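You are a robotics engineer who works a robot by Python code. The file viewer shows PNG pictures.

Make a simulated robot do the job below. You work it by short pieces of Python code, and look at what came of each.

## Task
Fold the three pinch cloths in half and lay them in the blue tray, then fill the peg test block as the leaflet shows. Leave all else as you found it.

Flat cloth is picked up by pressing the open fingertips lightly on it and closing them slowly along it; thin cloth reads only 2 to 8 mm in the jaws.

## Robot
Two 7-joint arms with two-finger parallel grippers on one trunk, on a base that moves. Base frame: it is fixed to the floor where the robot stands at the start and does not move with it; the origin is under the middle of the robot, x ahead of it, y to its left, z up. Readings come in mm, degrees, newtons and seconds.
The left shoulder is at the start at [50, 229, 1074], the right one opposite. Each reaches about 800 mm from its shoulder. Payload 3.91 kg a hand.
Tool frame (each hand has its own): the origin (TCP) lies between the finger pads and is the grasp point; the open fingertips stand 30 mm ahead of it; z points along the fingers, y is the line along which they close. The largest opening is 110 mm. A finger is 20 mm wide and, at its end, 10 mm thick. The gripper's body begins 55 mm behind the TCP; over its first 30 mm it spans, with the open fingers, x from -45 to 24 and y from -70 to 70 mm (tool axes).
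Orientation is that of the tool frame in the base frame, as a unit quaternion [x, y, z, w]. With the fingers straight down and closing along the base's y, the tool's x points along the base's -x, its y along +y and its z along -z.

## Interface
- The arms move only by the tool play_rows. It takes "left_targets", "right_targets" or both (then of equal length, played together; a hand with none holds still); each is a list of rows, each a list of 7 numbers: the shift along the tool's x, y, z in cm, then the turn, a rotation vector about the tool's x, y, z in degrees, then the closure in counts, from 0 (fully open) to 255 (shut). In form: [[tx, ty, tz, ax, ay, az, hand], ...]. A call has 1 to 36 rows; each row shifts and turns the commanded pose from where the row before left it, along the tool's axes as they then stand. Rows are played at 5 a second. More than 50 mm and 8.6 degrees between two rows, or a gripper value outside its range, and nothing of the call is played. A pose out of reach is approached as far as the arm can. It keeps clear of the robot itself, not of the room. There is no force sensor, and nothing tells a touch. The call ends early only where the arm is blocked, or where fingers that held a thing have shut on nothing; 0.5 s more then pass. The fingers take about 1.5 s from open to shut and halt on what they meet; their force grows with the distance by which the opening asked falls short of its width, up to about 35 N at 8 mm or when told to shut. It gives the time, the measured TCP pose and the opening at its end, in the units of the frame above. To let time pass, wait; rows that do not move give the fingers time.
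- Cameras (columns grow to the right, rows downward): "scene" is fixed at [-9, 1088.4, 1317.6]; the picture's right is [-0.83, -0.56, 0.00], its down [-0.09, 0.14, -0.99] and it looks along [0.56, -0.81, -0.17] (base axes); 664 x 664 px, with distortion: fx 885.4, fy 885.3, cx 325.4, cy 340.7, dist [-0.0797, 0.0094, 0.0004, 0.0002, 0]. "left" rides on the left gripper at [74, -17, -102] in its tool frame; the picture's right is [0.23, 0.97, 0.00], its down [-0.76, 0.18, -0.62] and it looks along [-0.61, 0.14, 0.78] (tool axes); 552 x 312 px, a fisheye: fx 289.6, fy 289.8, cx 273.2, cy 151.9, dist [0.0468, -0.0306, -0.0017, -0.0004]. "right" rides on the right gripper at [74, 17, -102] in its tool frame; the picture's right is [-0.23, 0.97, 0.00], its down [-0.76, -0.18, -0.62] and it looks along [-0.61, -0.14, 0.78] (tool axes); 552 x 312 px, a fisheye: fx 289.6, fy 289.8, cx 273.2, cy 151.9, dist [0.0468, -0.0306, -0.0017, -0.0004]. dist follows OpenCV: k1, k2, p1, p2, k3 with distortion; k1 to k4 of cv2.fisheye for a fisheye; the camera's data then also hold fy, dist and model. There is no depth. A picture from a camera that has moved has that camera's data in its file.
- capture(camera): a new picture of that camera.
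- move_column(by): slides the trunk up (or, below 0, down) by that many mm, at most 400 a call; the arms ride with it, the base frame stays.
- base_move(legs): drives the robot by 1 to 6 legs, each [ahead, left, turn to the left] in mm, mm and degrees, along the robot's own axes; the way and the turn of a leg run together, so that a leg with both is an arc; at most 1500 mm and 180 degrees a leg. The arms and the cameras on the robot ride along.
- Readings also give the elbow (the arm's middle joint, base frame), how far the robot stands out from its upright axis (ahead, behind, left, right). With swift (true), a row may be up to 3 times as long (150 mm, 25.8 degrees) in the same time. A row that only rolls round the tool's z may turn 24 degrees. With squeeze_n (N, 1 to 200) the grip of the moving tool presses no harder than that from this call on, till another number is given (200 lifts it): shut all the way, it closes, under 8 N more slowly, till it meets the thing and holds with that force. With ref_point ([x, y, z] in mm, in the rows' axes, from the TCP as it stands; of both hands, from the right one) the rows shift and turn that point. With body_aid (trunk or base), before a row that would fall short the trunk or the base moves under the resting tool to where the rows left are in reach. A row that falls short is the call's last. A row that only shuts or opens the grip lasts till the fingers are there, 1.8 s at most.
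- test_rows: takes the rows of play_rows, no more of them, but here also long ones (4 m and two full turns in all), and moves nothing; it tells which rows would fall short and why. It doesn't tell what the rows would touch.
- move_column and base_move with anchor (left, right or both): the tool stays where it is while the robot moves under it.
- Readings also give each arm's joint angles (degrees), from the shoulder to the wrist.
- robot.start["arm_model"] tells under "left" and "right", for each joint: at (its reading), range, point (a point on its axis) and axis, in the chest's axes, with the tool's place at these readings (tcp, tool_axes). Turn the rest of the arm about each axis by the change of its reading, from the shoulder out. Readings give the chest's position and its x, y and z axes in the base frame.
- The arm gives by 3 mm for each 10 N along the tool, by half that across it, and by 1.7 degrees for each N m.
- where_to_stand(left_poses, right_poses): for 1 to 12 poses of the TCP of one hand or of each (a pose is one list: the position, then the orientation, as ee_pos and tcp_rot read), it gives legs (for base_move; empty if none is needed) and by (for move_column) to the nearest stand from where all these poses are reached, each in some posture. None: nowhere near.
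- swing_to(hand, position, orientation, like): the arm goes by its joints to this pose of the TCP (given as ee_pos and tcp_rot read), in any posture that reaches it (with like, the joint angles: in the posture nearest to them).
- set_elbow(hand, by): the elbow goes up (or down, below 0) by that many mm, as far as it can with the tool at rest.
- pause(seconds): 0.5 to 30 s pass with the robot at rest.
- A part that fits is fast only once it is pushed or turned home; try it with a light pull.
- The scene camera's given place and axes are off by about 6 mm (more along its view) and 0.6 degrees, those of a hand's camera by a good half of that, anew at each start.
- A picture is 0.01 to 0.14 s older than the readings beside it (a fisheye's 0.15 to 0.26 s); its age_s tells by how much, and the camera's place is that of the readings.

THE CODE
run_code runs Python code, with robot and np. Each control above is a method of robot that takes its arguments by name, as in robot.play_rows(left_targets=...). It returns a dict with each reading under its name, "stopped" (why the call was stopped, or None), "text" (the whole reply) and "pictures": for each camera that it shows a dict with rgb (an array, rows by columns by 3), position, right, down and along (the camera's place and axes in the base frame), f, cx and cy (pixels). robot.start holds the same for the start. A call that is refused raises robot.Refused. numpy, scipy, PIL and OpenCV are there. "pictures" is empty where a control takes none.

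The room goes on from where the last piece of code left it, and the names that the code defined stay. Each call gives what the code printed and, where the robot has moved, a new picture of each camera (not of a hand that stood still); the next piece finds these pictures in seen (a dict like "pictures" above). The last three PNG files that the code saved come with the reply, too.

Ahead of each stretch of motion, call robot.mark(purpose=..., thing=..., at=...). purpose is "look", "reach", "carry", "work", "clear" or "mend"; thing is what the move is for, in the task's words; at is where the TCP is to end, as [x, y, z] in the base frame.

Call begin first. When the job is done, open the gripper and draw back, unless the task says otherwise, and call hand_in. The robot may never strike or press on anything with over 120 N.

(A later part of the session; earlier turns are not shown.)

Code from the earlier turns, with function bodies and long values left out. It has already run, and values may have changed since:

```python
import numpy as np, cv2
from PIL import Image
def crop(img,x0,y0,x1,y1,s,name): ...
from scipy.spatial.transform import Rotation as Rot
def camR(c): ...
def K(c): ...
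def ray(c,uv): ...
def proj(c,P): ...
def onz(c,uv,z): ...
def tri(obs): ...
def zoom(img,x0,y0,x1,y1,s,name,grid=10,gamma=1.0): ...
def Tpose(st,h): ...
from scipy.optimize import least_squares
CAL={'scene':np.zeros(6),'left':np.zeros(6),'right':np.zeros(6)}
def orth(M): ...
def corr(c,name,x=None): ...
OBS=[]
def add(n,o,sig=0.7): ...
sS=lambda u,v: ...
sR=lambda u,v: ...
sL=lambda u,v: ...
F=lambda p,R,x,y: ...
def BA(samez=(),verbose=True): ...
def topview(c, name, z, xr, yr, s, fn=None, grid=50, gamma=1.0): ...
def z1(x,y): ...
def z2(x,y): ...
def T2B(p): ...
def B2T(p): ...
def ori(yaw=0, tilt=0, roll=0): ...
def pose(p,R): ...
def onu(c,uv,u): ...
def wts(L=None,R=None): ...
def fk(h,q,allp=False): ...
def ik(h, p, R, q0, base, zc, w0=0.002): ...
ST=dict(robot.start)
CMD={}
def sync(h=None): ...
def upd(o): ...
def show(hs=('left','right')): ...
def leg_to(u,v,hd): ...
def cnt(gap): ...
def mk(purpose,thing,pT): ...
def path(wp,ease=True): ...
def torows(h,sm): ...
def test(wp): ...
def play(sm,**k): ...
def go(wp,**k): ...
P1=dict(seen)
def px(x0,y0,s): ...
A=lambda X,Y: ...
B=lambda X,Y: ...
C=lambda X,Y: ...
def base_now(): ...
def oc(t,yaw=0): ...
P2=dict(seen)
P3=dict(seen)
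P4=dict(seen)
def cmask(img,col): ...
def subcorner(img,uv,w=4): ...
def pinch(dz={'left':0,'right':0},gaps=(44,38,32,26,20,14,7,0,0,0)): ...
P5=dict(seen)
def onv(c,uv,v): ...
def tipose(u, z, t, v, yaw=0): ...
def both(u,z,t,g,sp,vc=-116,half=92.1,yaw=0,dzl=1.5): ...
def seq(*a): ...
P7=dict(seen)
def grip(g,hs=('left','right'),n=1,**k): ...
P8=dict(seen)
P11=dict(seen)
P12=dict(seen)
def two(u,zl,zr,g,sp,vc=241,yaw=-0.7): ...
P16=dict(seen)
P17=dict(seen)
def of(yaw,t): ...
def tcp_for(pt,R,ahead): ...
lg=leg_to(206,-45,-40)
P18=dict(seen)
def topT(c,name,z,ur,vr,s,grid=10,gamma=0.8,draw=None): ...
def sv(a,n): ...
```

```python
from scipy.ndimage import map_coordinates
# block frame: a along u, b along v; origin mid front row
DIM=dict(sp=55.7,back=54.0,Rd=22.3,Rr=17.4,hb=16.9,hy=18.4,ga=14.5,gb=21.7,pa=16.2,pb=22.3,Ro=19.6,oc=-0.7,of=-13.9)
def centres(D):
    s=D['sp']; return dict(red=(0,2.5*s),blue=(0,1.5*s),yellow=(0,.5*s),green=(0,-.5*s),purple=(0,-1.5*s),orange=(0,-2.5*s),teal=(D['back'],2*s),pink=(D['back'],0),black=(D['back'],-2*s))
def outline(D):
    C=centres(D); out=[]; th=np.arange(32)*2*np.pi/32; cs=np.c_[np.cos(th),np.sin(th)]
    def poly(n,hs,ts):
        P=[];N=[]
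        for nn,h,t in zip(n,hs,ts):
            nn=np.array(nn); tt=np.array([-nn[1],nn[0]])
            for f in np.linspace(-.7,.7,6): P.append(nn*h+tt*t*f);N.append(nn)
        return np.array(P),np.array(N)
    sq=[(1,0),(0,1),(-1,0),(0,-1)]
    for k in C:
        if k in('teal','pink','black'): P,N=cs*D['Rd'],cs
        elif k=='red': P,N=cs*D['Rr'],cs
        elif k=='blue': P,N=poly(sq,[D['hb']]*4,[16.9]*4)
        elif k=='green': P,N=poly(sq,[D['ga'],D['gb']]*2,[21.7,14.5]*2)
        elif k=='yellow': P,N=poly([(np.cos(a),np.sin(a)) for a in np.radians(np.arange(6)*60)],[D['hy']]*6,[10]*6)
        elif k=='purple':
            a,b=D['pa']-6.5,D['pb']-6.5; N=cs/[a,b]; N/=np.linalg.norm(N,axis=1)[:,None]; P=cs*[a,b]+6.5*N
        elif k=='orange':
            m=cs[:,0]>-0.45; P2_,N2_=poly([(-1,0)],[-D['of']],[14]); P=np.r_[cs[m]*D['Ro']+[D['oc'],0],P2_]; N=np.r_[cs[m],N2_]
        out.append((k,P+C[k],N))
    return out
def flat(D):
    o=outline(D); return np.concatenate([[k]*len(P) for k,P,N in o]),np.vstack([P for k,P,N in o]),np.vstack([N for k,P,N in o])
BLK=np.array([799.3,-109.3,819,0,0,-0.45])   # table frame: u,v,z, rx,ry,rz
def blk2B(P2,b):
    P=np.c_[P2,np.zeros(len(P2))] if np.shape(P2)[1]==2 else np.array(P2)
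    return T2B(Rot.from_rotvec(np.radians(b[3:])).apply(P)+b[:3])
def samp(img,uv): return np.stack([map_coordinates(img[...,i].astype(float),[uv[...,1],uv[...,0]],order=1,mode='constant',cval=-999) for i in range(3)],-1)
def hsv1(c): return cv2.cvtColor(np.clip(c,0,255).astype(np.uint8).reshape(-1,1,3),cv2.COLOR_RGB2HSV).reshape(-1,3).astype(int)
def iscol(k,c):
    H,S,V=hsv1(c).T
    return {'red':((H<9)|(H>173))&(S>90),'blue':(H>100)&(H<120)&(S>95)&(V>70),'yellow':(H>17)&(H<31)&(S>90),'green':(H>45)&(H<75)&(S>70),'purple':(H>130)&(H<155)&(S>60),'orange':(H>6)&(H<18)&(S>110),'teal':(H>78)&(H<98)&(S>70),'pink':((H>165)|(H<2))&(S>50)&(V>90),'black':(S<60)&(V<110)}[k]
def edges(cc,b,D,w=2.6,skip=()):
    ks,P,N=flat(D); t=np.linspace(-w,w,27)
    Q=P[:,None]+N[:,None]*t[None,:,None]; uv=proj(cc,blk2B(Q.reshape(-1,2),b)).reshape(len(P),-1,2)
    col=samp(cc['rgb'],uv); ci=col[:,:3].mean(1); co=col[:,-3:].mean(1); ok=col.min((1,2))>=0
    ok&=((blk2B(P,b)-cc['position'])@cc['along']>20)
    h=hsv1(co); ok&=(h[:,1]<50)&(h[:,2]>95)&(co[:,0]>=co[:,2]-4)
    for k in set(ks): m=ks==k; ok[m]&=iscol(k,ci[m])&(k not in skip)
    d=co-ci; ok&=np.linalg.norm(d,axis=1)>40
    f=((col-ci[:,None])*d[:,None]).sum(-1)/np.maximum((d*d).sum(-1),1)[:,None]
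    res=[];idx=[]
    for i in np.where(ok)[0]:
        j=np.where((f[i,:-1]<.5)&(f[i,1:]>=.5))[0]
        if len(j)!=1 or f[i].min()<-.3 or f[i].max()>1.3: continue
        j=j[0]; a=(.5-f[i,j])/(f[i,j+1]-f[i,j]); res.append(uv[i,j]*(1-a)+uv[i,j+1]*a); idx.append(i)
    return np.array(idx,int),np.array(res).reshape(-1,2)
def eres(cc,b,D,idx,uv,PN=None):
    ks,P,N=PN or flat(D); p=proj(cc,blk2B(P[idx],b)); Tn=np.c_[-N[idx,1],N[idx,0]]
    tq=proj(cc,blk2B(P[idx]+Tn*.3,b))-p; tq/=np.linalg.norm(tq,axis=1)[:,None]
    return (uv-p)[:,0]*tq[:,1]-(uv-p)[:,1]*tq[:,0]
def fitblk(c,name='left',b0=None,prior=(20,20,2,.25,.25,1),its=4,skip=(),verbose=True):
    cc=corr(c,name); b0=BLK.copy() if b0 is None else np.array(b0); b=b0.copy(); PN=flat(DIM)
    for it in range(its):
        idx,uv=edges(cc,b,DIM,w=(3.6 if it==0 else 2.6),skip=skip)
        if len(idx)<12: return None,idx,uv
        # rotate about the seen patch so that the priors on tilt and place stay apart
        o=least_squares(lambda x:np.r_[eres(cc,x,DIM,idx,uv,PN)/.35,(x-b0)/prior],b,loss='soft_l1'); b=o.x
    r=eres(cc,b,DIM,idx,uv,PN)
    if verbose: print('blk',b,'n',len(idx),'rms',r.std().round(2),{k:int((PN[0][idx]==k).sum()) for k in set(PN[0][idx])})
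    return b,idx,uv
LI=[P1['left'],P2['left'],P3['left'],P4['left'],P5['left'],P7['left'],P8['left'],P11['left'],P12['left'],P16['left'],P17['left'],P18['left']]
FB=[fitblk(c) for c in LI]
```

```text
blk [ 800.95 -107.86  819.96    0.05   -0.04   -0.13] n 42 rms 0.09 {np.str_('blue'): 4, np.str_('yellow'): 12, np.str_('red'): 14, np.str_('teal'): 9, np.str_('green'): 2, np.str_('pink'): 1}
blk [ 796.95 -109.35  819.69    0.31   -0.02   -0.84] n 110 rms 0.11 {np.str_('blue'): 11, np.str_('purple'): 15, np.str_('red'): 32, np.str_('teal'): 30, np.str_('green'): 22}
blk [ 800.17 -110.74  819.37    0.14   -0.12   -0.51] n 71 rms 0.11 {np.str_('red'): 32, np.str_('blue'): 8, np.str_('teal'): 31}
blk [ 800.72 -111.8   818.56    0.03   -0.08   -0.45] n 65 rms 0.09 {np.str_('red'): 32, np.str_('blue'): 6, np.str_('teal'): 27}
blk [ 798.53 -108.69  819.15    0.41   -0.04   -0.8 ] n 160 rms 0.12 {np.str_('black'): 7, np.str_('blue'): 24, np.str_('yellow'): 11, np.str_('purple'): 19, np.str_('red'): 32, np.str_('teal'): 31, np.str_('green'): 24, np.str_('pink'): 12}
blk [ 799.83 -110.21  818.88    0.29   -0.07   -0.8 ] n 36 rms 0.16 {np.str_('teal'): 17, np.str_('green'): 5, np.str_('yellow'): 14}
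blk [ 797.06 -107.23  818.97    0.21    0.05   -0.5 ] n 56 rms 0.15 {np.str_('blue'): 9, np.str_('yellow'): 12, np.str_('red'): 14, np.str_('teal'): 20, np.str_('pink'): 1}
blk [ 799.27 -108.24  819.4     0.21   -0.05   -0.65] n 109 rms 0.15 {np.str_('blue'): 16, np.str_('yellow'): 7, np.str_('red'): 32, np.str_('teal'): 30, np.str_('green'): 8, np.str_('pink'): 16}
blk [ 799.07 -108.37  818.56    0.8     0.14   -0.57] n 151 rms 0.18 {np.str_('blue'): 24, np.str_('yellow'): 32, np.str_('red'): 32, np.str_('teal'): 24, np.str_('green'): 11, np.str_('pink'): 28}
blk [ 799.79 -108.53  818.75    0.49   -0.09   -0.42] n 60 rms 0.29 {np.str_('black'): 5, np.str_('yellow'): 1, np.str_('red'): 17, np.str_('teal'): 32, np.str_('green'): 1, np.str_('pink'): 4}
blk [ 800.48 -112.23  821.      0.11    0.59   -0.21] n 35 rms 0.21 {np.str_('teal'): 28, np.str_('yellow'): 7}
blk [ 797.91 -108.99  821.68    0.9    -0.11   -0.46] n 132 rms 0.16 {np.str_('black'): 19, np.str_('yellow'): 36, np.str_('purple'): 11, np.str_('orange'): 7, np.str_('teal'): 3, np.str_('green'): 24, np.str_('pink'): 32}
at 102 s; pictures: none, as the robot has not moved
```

```python
RI=[P1['right'],P4['right'],P5['right'],P8['right'],P11['right'],P12['right'],P16['right'],P7['right'],P17['right']]
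FR=[fitblk(c,'right',verbose=False) for c in RI]
DATA=[('left',c,f[1],f[2]) for c,f in zip(LI,FB) if f[0] is not None]+[('right',c,f[1],f[2]) for c,f in zip(RI,FR) if f[0] is not None]
FING=[o for o in OBS if not isinstance(o[3],str) and o[0]!='scene']
def jit(cc,x):
    # pose error of the tool: shift and turn about the wrist region (near the camera), base axes
    R=Rot.from_rotvec(np.radians(x[3:])); d=dict(cc); d['position']=cc['position']+x[:3]
    for k in('right','down','along'): d[k]=R.apply(cc[k])
    return d
from scipy.sparse import lil_matrix
def joint(DATA,verbose=True):
    global BLK
    dk=list(DIM); nd=len(dk); n=len(DATA)
    x0=np.r_[CAL['left'],CAL['right'],BLK,[DIM[k] for k in dk],np.zeros(6*n)]
    def f(x):
        D=dict(zip(dk,x[18:18+nd])); PN=flat(D); cal={'left':x[:6],'right':x[6:12]}; J=x[18+nd:].reshape(n,6); res=[]
        for (nm,c,idx,uv),j in zip(DATA,J):
            res.append(eres(jit(corr(c,nm,cal[nm]),j),x[12:18],D,idx,uv,PN)/.4); res.append(j/[1.2,1.2,1.2,.25,.25,.25])
        for nm,c,uv,P,sg in FING: res.append((proj(corr(c,nm,cal[nm]),P)-uv)/1.5)
        res.append(x[:12]/([3,3,4,.35,.35,.35]*2)); res.append(x[15:17]/0.05); res.append((x[18:18+nd]-x0[18:18+nd])/1.0)
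        return np.concatenate(res)
    m=len(f(x0)); S=lil_matrix((m,len(x0)),dtype=int); S[:,:18+nd]=1; r0=0
    for i,d in enumerate(DATA): k=len(d[2])+6; S[r0:r0+k,18+nd+6*i:24+nd+6*i]=1; r0+=k
    from scipy.optimize._numdiff import approx_derivative,group_columns
    g=group_columns(S.tocsc())
    o=least_squares(f,x0,jac=lambda x:approx_derivative(f,x,method='2-point',abs_step=1e-4,sparsity=(S.tocsc(),g)).toarray(),loss='soft_l1',max_nfev=12); x=o.x
    CAL['left'],CAL['right'],BLK=x[:6],x[6:12],x[12:18]; DIM.update(zip(dk,x[18:18+nd]))
    sd=np.sqrt(np.diag(np.linalg.inv(o.jac.T@o.jac)))
    if verbose:
        print('left',x[:6],sd[:6]); print('right',x[6:12]); print('BLK',BLK); print({k:round(float(v),2) for k,v in DIM.items()},sd[18]); print(x[18+nd:].reshape(n,6))
joint(DATA)
```

```text
left [ 0.32 -2.59  4.06 -0.06 -0.08  0.38] [0.57 0.73 0.88 0.11 0.13 0.14]
right [-1.02 -0.08 -4.7   0.09 -0.5   0.6 ]
BLK [ 799.07 -109.01  819.05   -0.04    0.12   -0.78]
{'sp': 55.78, 'back': 54.83, 'Rd': 22.39, 'Rr': 17.35, 'hb': 16.9, 'hy': 18.61, 'ga': 14.48, 'gb': 21.81, 'pa': 16.34, 'pb': 22.31, 'Ro': 19.34, 'oc': -0.13, 'of': -13.35} 0.1121081613230868
[[ 0.01  0.03  0.01  0.12 -0.06 -0.29]
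 [ 0.13 -0.14 -0.16  0.15 -0.09  0.16]
 [-0.18  0.3  -0.16  0.23  0.08  0.09]
 [-0.11  0.44 -0.16  0.19 -0.03  0.18]
 [-0.13 -0.04 -0.07  0.04  0.08  0.1 ]
 [ 0.21  0.5   0.17 -0.16  0.17 -0.06]
 [ 0.24 -0.58 -0.07 -0.05 -0.34 -0.09]
 [-0.1  -0.19 -0.07  0.11  0.08 -0.04]
 [-0.19  0.55  0.14 -0.15 -0.05 -0.01]
 [-0.08  0.14  0.13  0.    0.   -0.07]
 [ 0.16  1.17 -0.31  0.42 -0.06  0.07]
 [ 0.21  0.01 -0.55 -0.    0.01  0.01]
 [-0.19 -0.01  0.04  0.26  0.03  0.04]
 [ 0.51 -0.33  0.15  0.11 -0.26 -0.02]
 [-0.17  0.23  0.08  0.14  0.09  0.02]
 [ 1.35 -2.53 -0.89 -0.24 -0.49 -0.11]
 [-0.09  0.05 -0.1   0.05  0.22  0.04]
 [-0.26  0.45  0.91 -0.04  0.22 -0.17]
 [-0.2   0.16  0.1   0.12  0.32 -0.02]
 [-0.49 -0.21  0.18 -0.07  0.49 -0.08]
 [-0.47 -0.32  0.59 -0.57 -0.37 -0.39]]
at 102 s; pictures: none, as the robot has not moved
```

```python
def reg(c,name='left',verbose=False,b0=None):
    """camera moved so that the block it sees falls on BLK"""
    b,idx,uv=fitblk(c,name,verbose=False,b0=b0); cc=corr(c,name)
    if b is None: return cc
    o=least_squares(lambda j:np.r_[eres(jit(cc,j),BLK,DIM,idx,uv)/.4,j/[1.5,1.5,1.5,.25,.25,.25]],np.zeros(6),loss='soft_l1')
    if verbose: print('reg',o.x,len(idx))
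    return jit(cc,o.x)
VW={'l18':reg(P18['left']),'r16':reg(P16['right'],'right'),'r11':reg(P11['right'],'right'),'r8':reg(P8['right'],'right'),'r5':reg(P5['right'],'right'),'r1':reg(P1['right'],'right')}
sv(np.vstack([np.hstack([topT(VW[k],None,854,(715,755),(-195,-155),6) for k in VW]),np.hstack([topT(VW[k],None,854,(553,593),(-235,-195),6) for k in VW])]),'a.png')
sv(np.hstack([topT(VW[k],None,843,(620,740),(-265,-185),5) for k in ('r16','r5','r1','l18')]),'b.png')
sv(np.hstack([topT(reg(P17['left']),None,z,(835,875),(-18,22),12) for z in (819,817.5,799)]),'c.png')
```

```text
at 102 s; pictures: a.png, b.png, c.png
```

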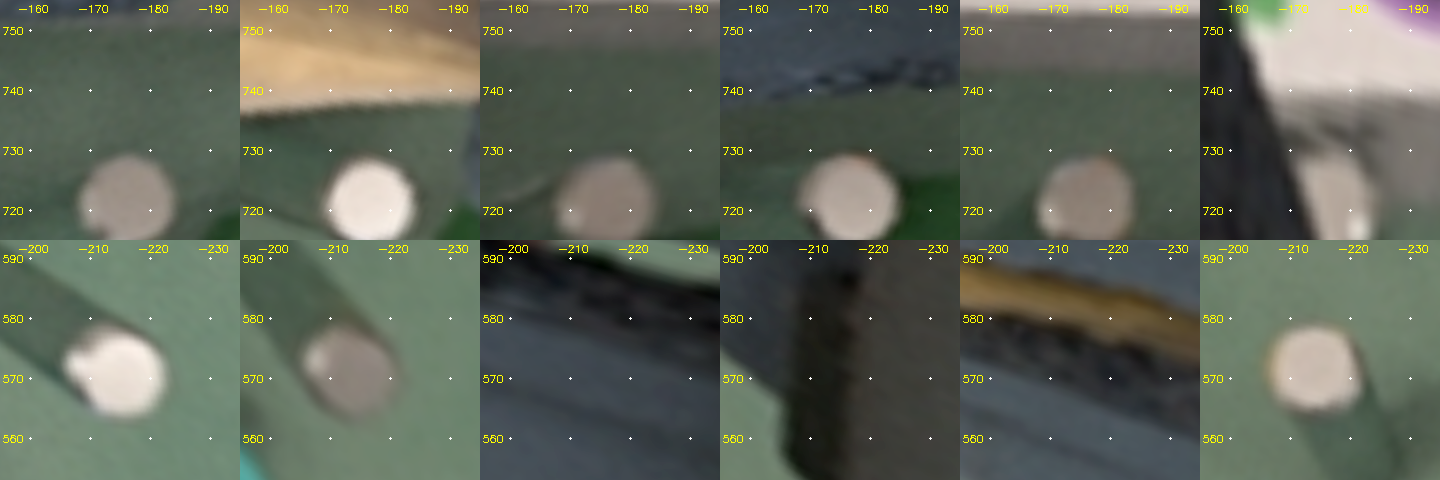

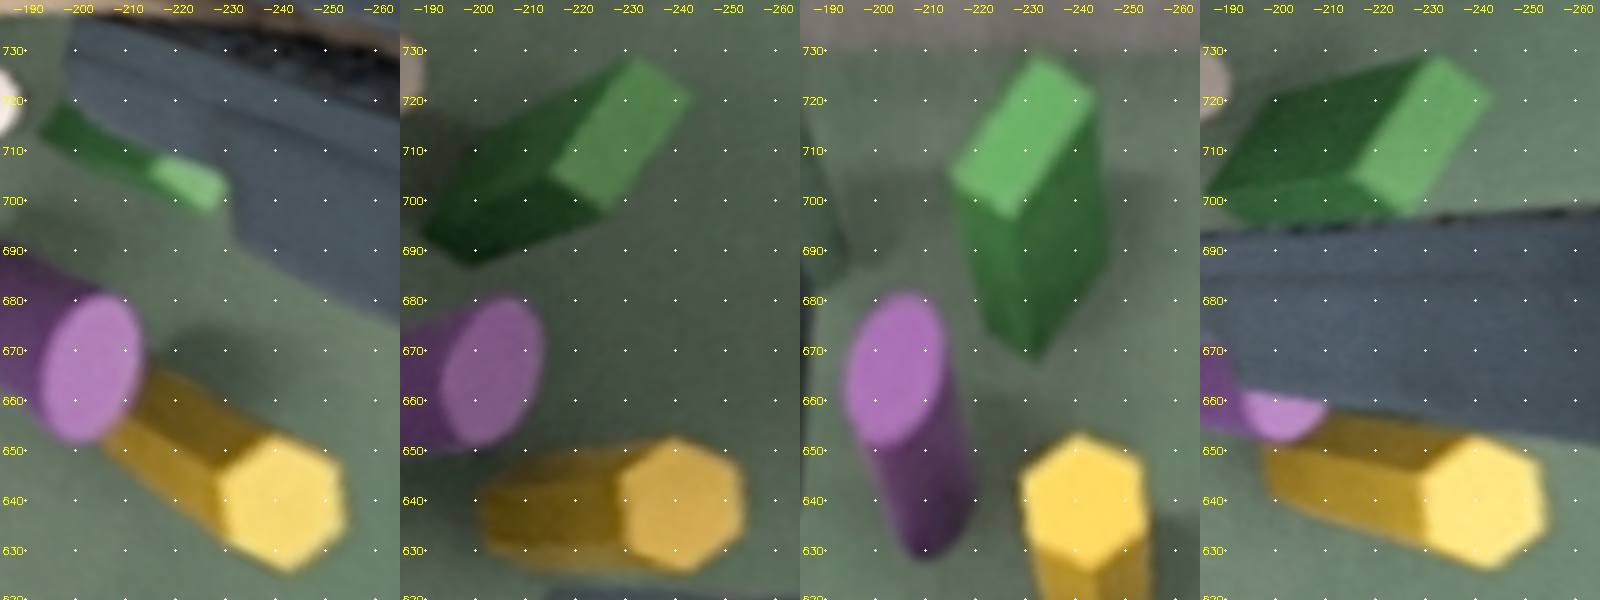

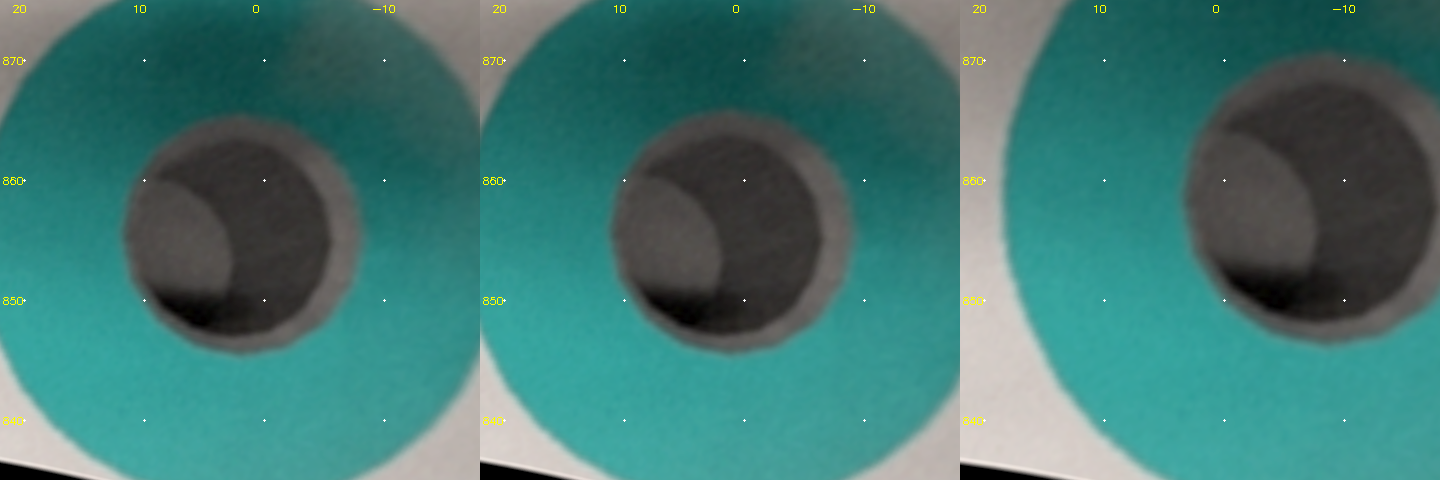

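```python
def L(*w,**k): return go({'left':list(w)},**k)
def capL(): return robot.capture(camera='left')['pictures']['left']
def toolpose(): return Tpose(ST,'left')
def showL(): show(('left',))
mk('reach','steel pin',(721.3,-176,859))
o=L(((720.5,-174,905),oc(0,0),36,25),((721.3,-176,885),oc(0,0),36,15),((721.3,-176,859),oc(0,0),36,12)); showL()
G0=capL(); print(reg(G0,verbose=True)['position'])
sv(topT(G0,'left',854,(700,745),(-200,-150),14,grid=5),'a.png')
```

```text
t 104.8 base T [201.17 -48.39] -40.5 chest z 984.6 stopped None out [540.0, 300.0, 510.0, 530.0]
left T [ 720.56 -176.34  860.2 ] err [-0.74 -0.34  1.2 ] [ 0.16 -0.01  0.2 ] gap 36.3 q [103.0, 47.6, -96.0, 96.6, 99.1, -92.8, -1.2] elbow [ 694.  123. 1033.]
reg [ 1.09  1.23 -2.15 -0.35 -0.02 -0.05] 123
[ 681.05 -208.14  955.37]
at 105 s; pictures: scene, left, a.png
```

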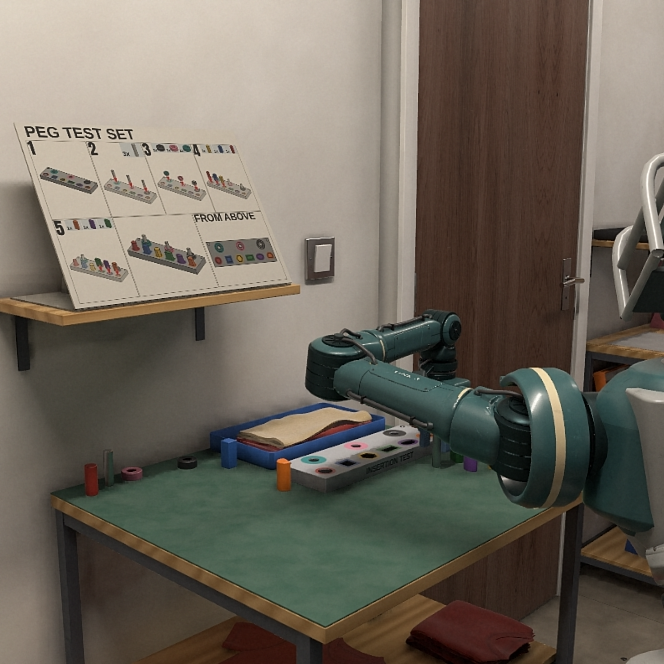

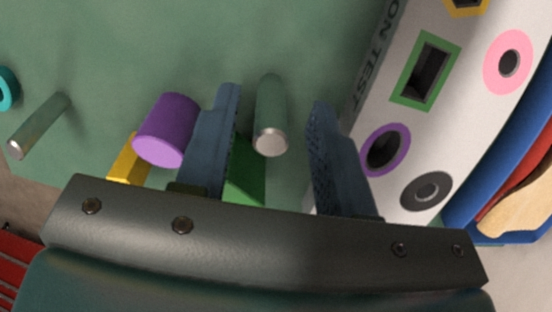

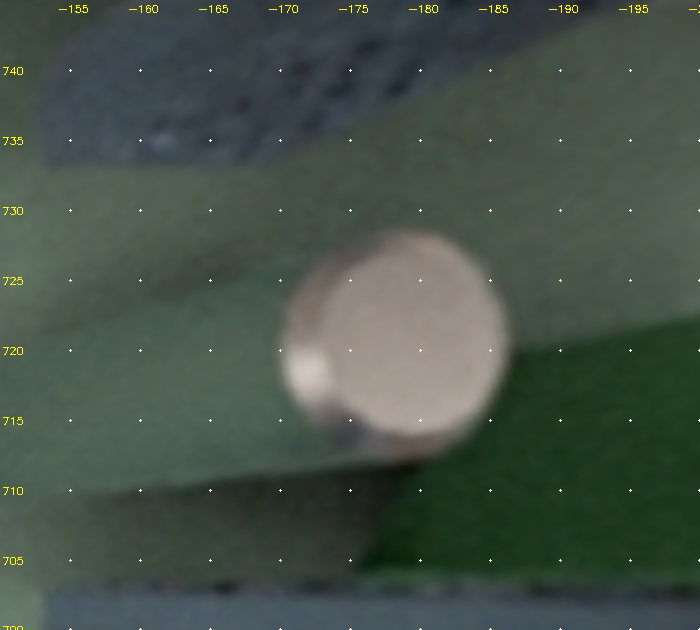

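```python
o=grip(0,('left',)); showL()
G1=capL(); cg=reg(G1,verbose=True)
def camT(cc,P): return np.linalg.solve(camR(cc),(np.array(P)-cc['position']).T).T
def Tcam(cc,q): return cc['position']+np.array(q)@camR(cc).T
def circ(c,r,n=48): th=np.arange(n)*2*np.pi/n; return np.c_[c[0]+r*np.cos(th),c[1]+r*np.sin(th)]
sv(np.hstack([topT(cg,None,854,(700,745),(-200,-150),14,grid=5),topT(cg,None,794,(700,745),(-200,-150),14,grid=5,gamma=.6)]),'a.png')
```

```text
t 105.6 base T [201.17 -48.39] -40.5 chest z 984.6 stopped None out [540.0, 300.0, 510.0, 530.0]
left T [ 720.36 -176.37  860.4 ] err [-0.94 -0.37  1.4 ] [0.25 0.06 0.2 ] gap 15.1 q [103.0, 47.6, -96.0, 96.6, 99.2, -92.8, -1.2] elbow [ 694.  123. 1033.]
reg [ 1.03  1.32 -1.42 -0.37 -0.08 -0.04] 144
at 106 s; pictures: scene, left, a.png
```

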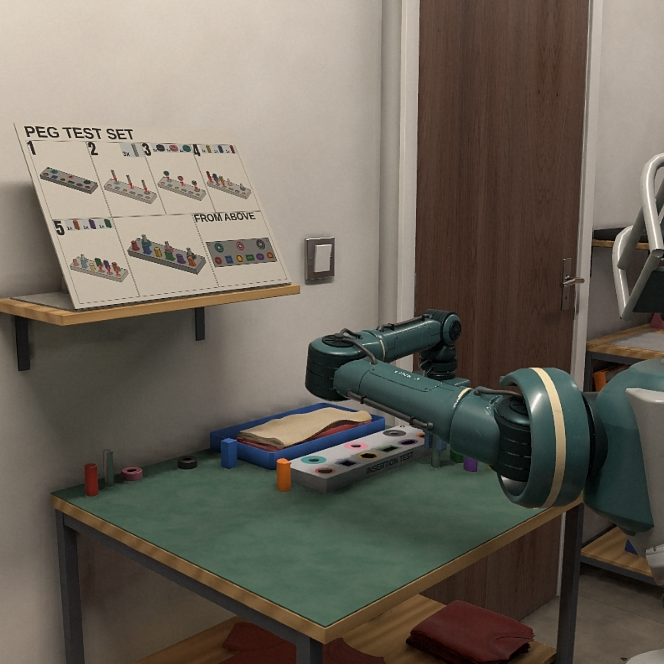

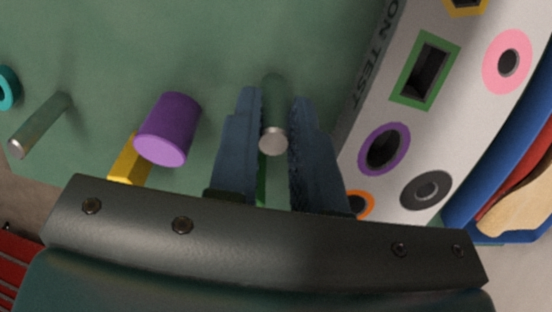

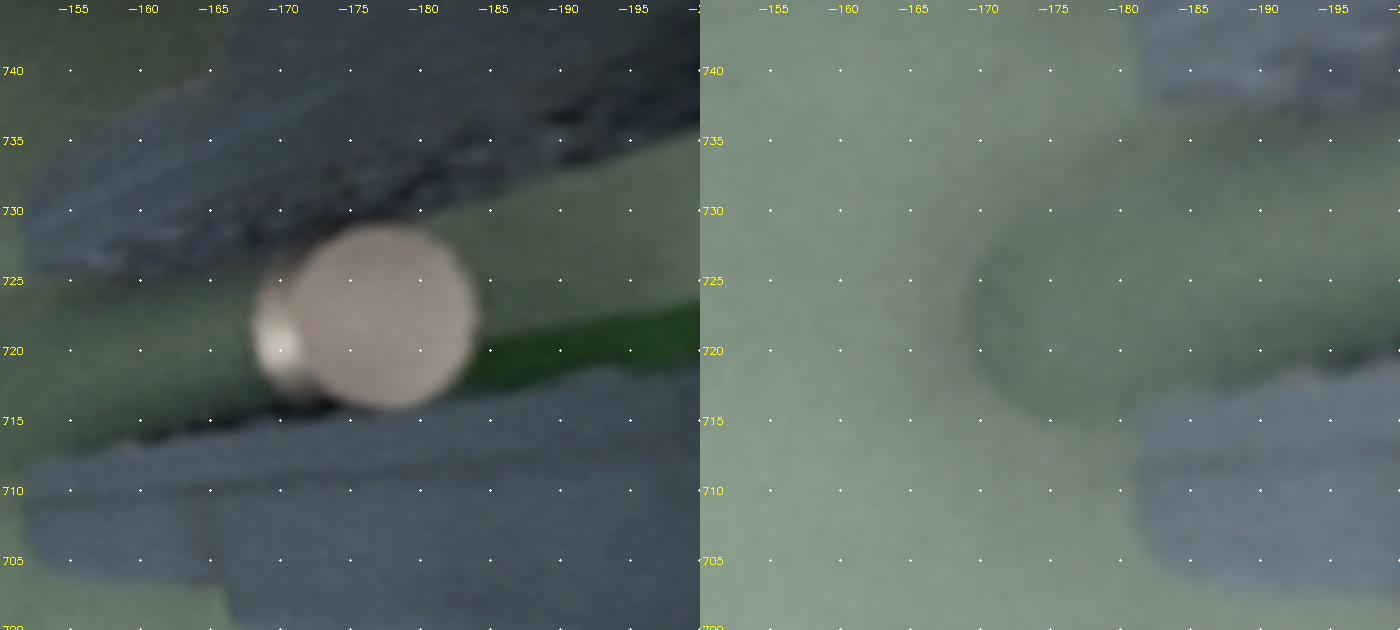

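```python
def hole(k): return B2T(blk2B(np.array([centres(DIM)[k]]),BLK)[0])
print({k:hole(k).round(1) for k in centres(DIM)})
HELD={}
def hold(cc,top,H,yaw=0.):
    top=np.array(top,float); bot=top-[0,0,H]; p,R=toolpose()
    HELD.update(top=camT(cc,T2B(top)),bot=camT(cc,T2B(bot)),H=H,dirc=np.linalg.solve(camR(cc),T2B([np.cos(np.radians(yaw)),np.sin(np.radians(yaw)),0])),bot_tool=R.inv().apply(T2B(bot)-p))
    print('bottom in tool',HELD['bot_tool'])
def over(k,R,h): return hole(k)+[0,0,h]-B2T(R.apply(HELD['bot_tool']))
def aim(k,img=None,draw=None,size=28,zs=None):
    c=img or capL(); cc=reg(c,verbose=True); b=B2T(Tcam(cc,HELD['bot'])); t=B2T(Tcam(cc,HELD['top'])); h=hole(k)
    d=B2T(camR(cc)@HELD['dirc']); ax=(t-b)/np.linalg.norm(t-b)
    print('bottom',b,'top',t,'hole',h,'miss',(h-b)[:2],'lean deg',np.degrees(ax[:2]),'yaw',np.degrees(np.arctan2(d[1],d[0])).round(2))
    ims=[]
    for z,p in((819,h),(b[2],b),(t[2],t)):
        ims.append(topT(cc,None,z,(h[0]-size,h[0]+size),(h[1]-size,h[1]+size),9,grid=5,draw=[draw(p)] if draw else None))
    sv(np.hstack(ims),'a.png')
    return cc,b,t
hold(cg,(722.5,-177.4,854),60)
R=oc(0,0); tg=over('black',R,7)
mk('carry','steel pin',tg)
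o=L(((721.3,-176,885),R,0,18),((745,-183,908),R,0,25),(tg+[-8,3,12],R,0,28),(tg,R,0,10)); showL()
cc,b,t=aim('black',draw=lambda p:circ(p,7.9))
```

```text
{'red': array([801. ,  30.4, 819. ]), 'blue': array([800.2, -25.3, 819. ]), 'yellow': array([799.4, -81.1, 819. ]), 'green': array([ 798.7, -136.9,  819.1]), 'purple': array([ 797.9, -192.7,  819.1]), 'orange': array([ 797.2, -248.5,  819.1]), 'teal': array([855.4,   1.8, 818.9]), 'pink': array([ 853.9, -109.8,  818.9]), 'black': array([ 852.4, -221.3,  819. ])}
bottom in tool [-1.31  2.25 66.39]
t 107.7 base T [201.17 -48.39] -40.5 chest z 984.5 stopped None out [660.0, 300.0, 430.0, 530.0]
left T [ 849.6  -219.61  892.8 ] err [-0.52  0.39  0.4 ] [ 0.16 -0.01  0.2 ] gap 15.1 q [101.9, 30.2, -94.5, 50.7, 96.9, -97.7, -29.4] elbow [ 686.   29. 1040.]
reg [-0.56  1.04  5.52 -0.17  0.04 -0.  ] 63
bottom [ 850.21 -220.84  833.1 ] top [ 850.21 -220.96  893.1 ] hole [ 852.36 -221.31  819.01] miss [ 2.15 -0.47] lean deg [ 0.   -0.11] yaw -0.0
at 108 s; pictures: scene, left, a.png
```

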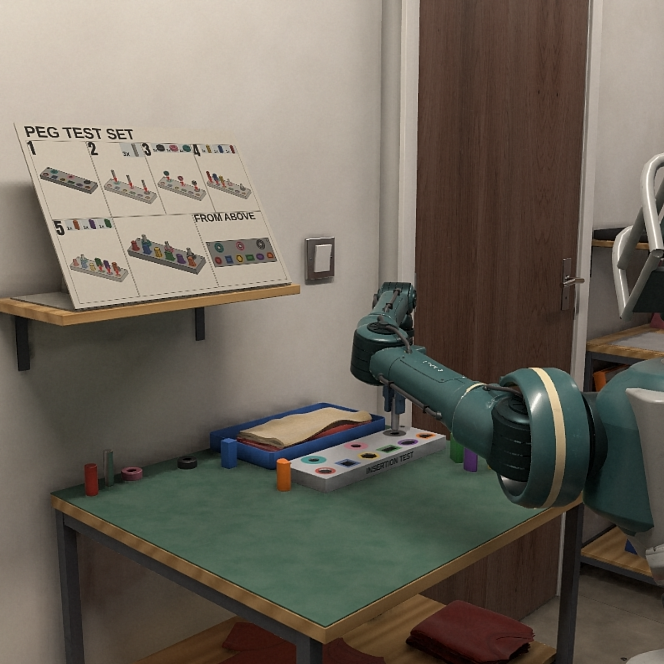

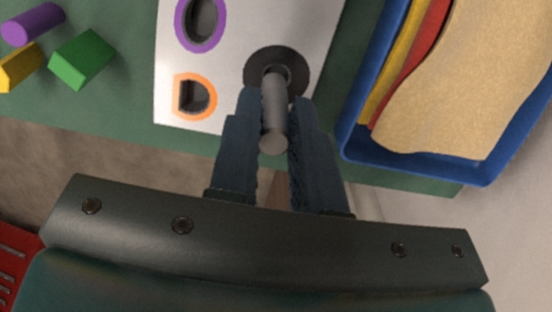

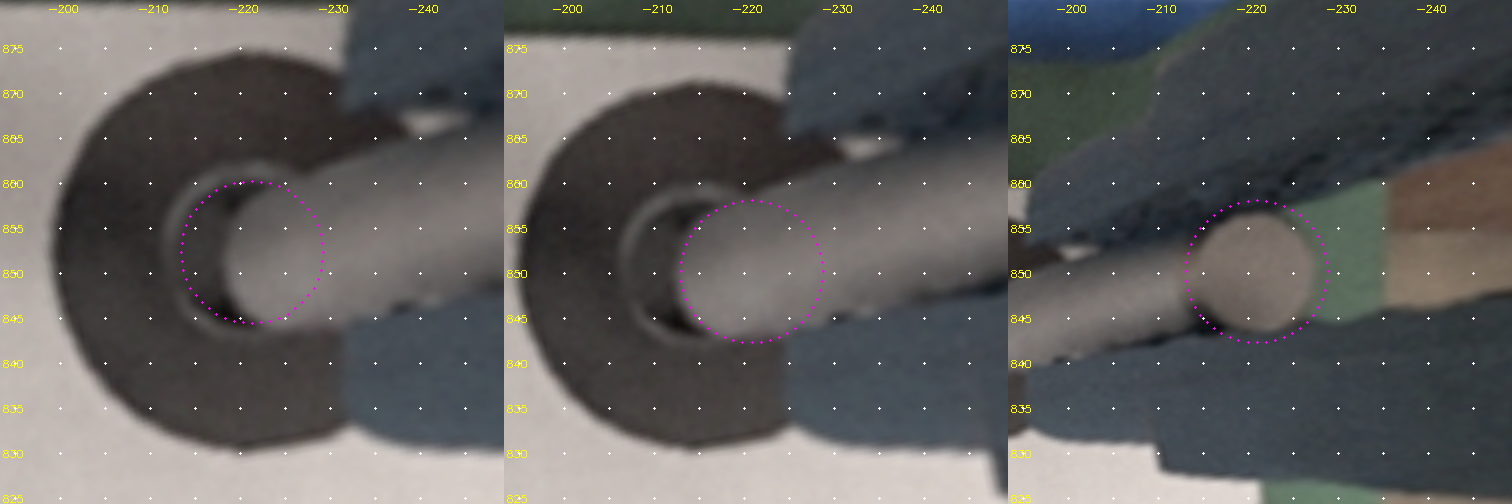

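```python
c=cc; raw=capL()
def dbg(raw,fn='b.png'):
    cc=reg(raw,verbose=True); idx,uv=edges(cc,BLK,DIM); ks,P,N=flat(DIM); r=eres(cc,BLK,DIM,idx,uv)
    print({k:(int((ks[idx]==k).sum()),r[ks[idx]==k].mean().round(2),r[ks[idx]==k].std().round(2)) for k in set(ks[idx])})
    s=4; im=np.ascontiguousarray(cv2.resize(raw['rgb'][:230,80:480],None,fx=s,fy=s,interpolation=cv2.INTER_CUBIC))
    for p in proj(cc,blk2B(P,BLK)): cv2.circle(im,(int((p[0]-80+.5)*s),int((p[1]+.5)*s)),1,(255,0,255),-1)
    for p in uv: cv2.circle(im,(int((p[0]-80+.5)*s),int((p[1]+.5)*s)),2,(0,255,255),1)
    sv(im,fn)
dbg(raw); dbg(G1,'c.png')
```

```text
reg [-0.7   1.04  5.56 -0.17 -0.    0.  ] 64
{np.str_('black'): (22, np.float64(0.0), np.float64(0.46)), np.str_('purple'): (22, np.float64(-0.07), np.float64(0.14)), np.str_('orange'): (20, np.float64(-0.06), np.float64(0.15))}
reg [ 1.03  1.32 -1.42 -0.37 -0.08 -0.04] 144
{np.str_('black'): (32, np.float64(0.13), np.float64(0.08)), np.str_('yellow'): (11, np.float64(-0.09), np.float64(0.05)), np.str_('purple'): (32, np.float64(-0.09), np.float64(0.14)), np.str_('orange'): (13, np.float64(0.02), np.float64(0.09)), np.str_('green'): (24, np.float64(-0.05), np.float64(0.1)), np.str_('pink'): (32, np.float64(-0.05), np.float64(0.07))}
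at 108 s; pictures: b.png, c.png
```

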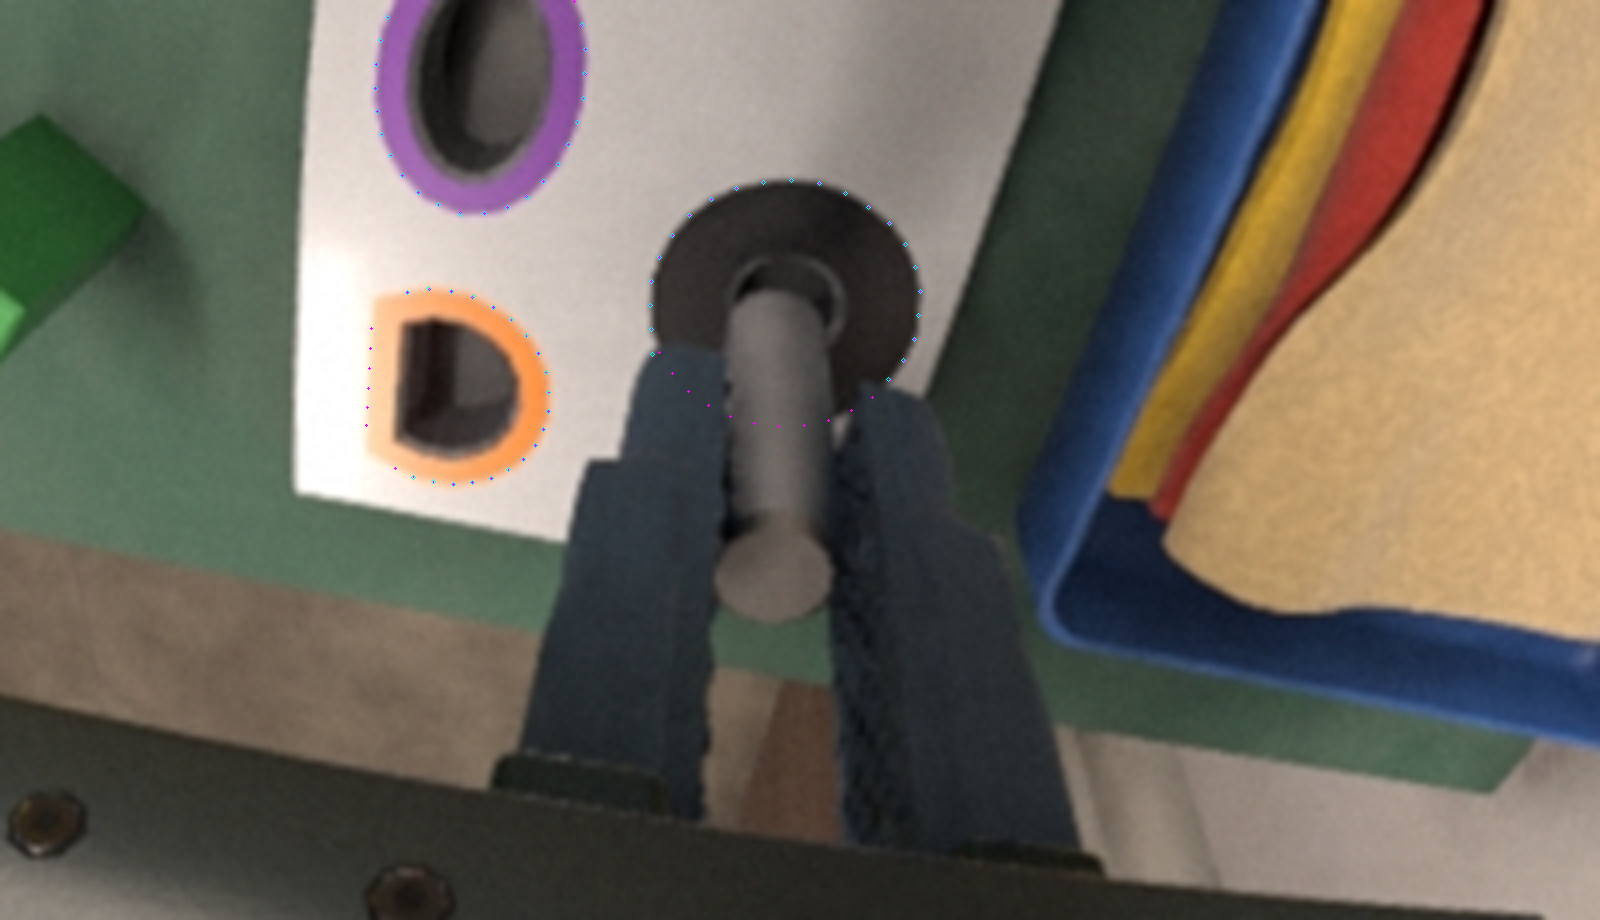

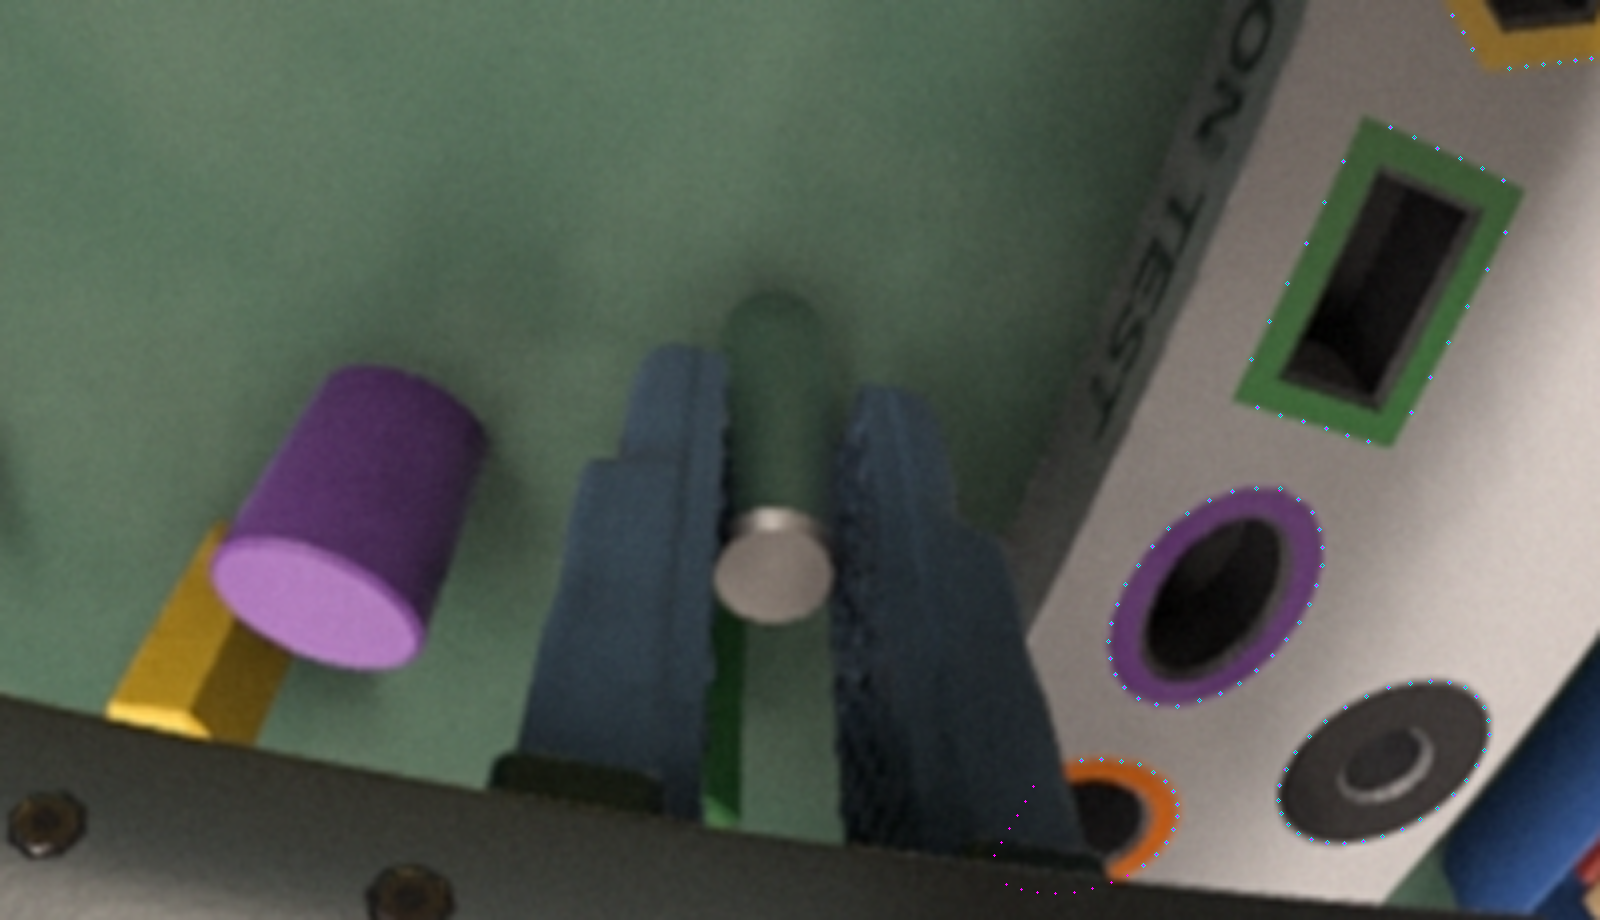

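```python
cr=reg(raw); ct=corr(raw,'left')
ks,Pm,Nm=flat(DIM); PM=B2T(blk2B(Pm,BLK))
sv(np.vstack([np.hstack([topT(x,None,819,(760,890),(-290,-160),4,draw=[PM]),topT(x,None,843,(620,750),(-290,-160),4)]) for x in (ct,cr)]),'a.png')
print(raw['position'],raw['age_s'],ST['left_ee_pos'],ST['chest position'])
```

```text
[ 800.6 -271.4  994.8] 0.228 [806.0, -347.0, 892.8] [193.2, -76.9, 984.5]
at 108 s; pictures: a.png
```

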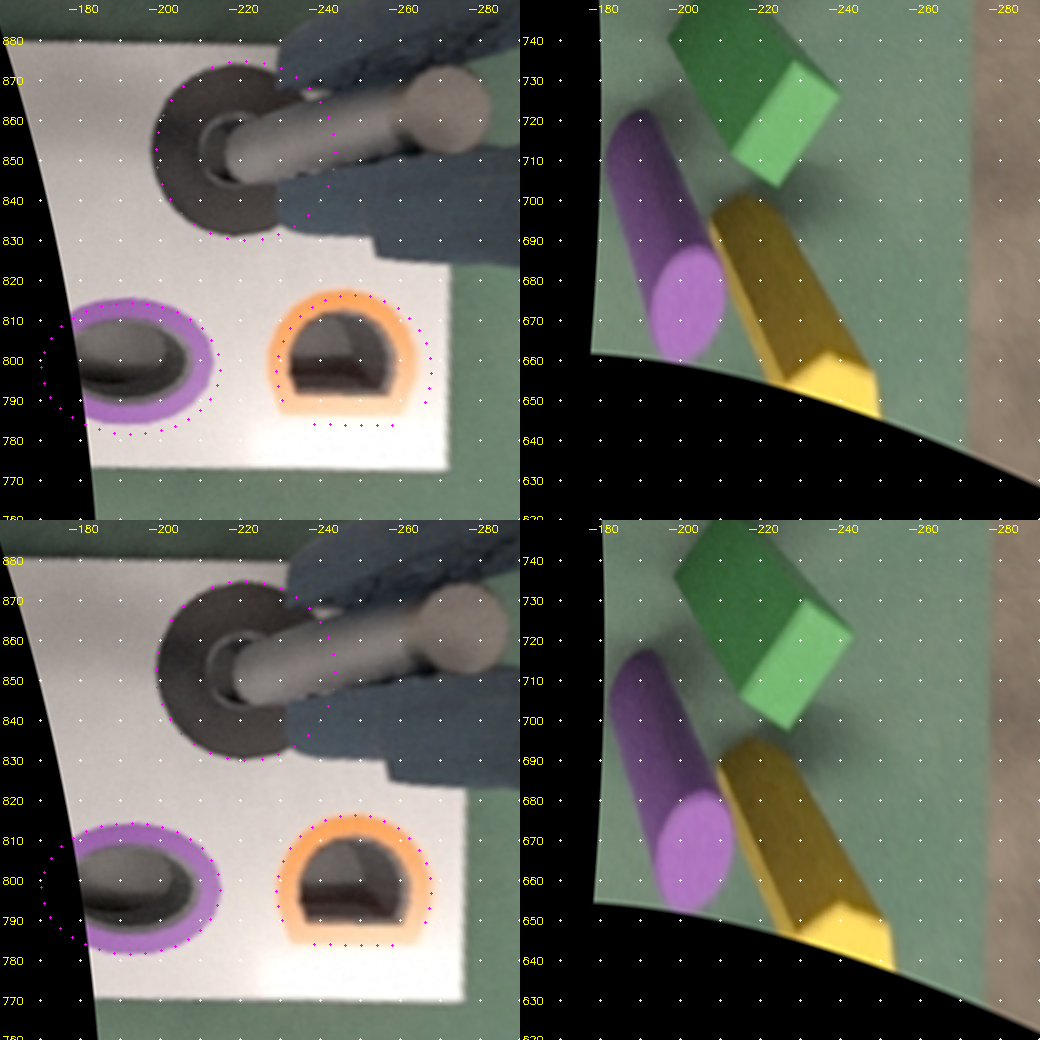

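```python
def rel(d,g=None,sp=8,dyaw=0):
    p,R,_=CMD['left']; return (B2T(p)+np.array(d,float),Rot.from_euler('z',dyaw,degrees=True)*R,g,sp)
h=hole('black'); d=h+[0,0,2.5]-b
mk('carry','steel pin',rel(d)[0])
o=L(rel(d,0,6)); showL()
cc,b,t=aim('black',draw=lambda p:circ(p,7.9))
```

```text
t 108.7 base T [201.17 -48.39] -40.5 chest z 984.5 stopped None out [670.0, 300.0, 430.0, 530.0]
left T [ 851.94 -220.36  881.9 ] err [-0.32  0.11  1.08] [ 0.16 -0.01  0.2 ] gap 15.1 q [100.8, 30.2, -94.5, 50.4, 96.5, -96.7, -29.6] elbow [ 687.   28. 1035.]
reg [-0.19  0.53  1.22 -0.19 -0.02 -0.03] 56
bottom [ 853.11 -222.26  818.17] top [ 853.05 -222.34  878.17] hole [ 852.36 -221.31  819.01] miss [-0.75  0.95] lean deg [-0.06 -0.07] yaw 0.01
at 109 s; pictures: scene, left, a.png
```

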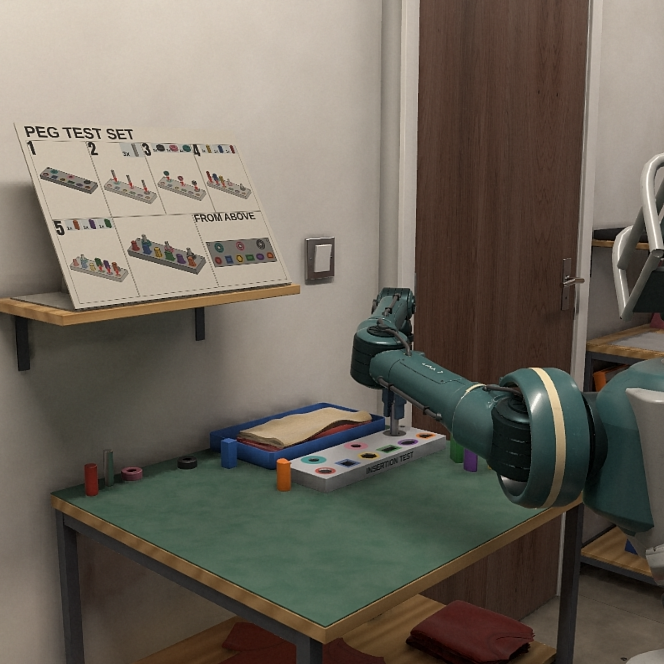

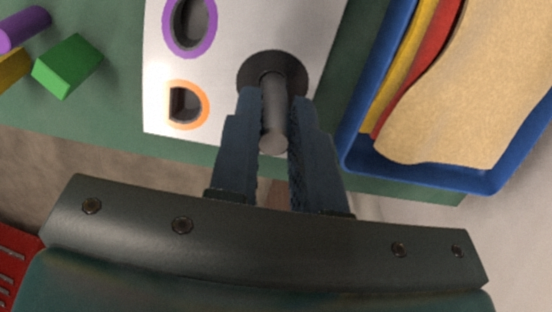

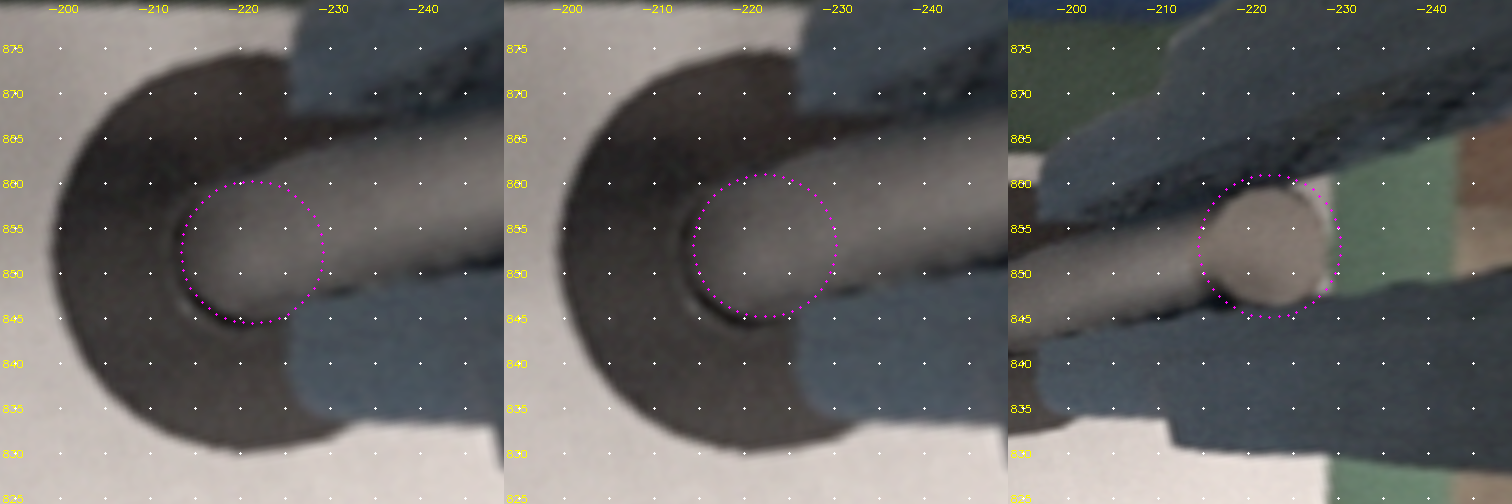

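```python
o=upd(robot.pause(seconds=0.5)); showL()
cc,b,t=aim('black',draw=lambda p:circ(p,7.9))
```

```text
t 109.2 base T [201.17 -48.39] -40.5 chest z 984.5 stopped None out [670.0, 300.0, 430.0, 530.0]
left T [ 851.86 -220.47  881.8 ] err [-0.41 -0.    0.98] [ 0.16 -0.01  0.2 ] gap 15.1 q [100.8, 30.2, -94.5, 50.4, 96.5, -96.7, -29.6] elbow [ 687.   27. 1035.]
reg [ 0.06  0.7   0.81 -0.24 -0.04 -0.05] 57
bottom [ 853.28 -222.25  817.69] top [ 853.19 -222.3   877.69] hole [ 852.36 -221.31  819.01] miss [-0.91  0.94] lean deg [-0.09 -0.05] yaw -0.02
at 109 s; pictures: scene, a.png
```

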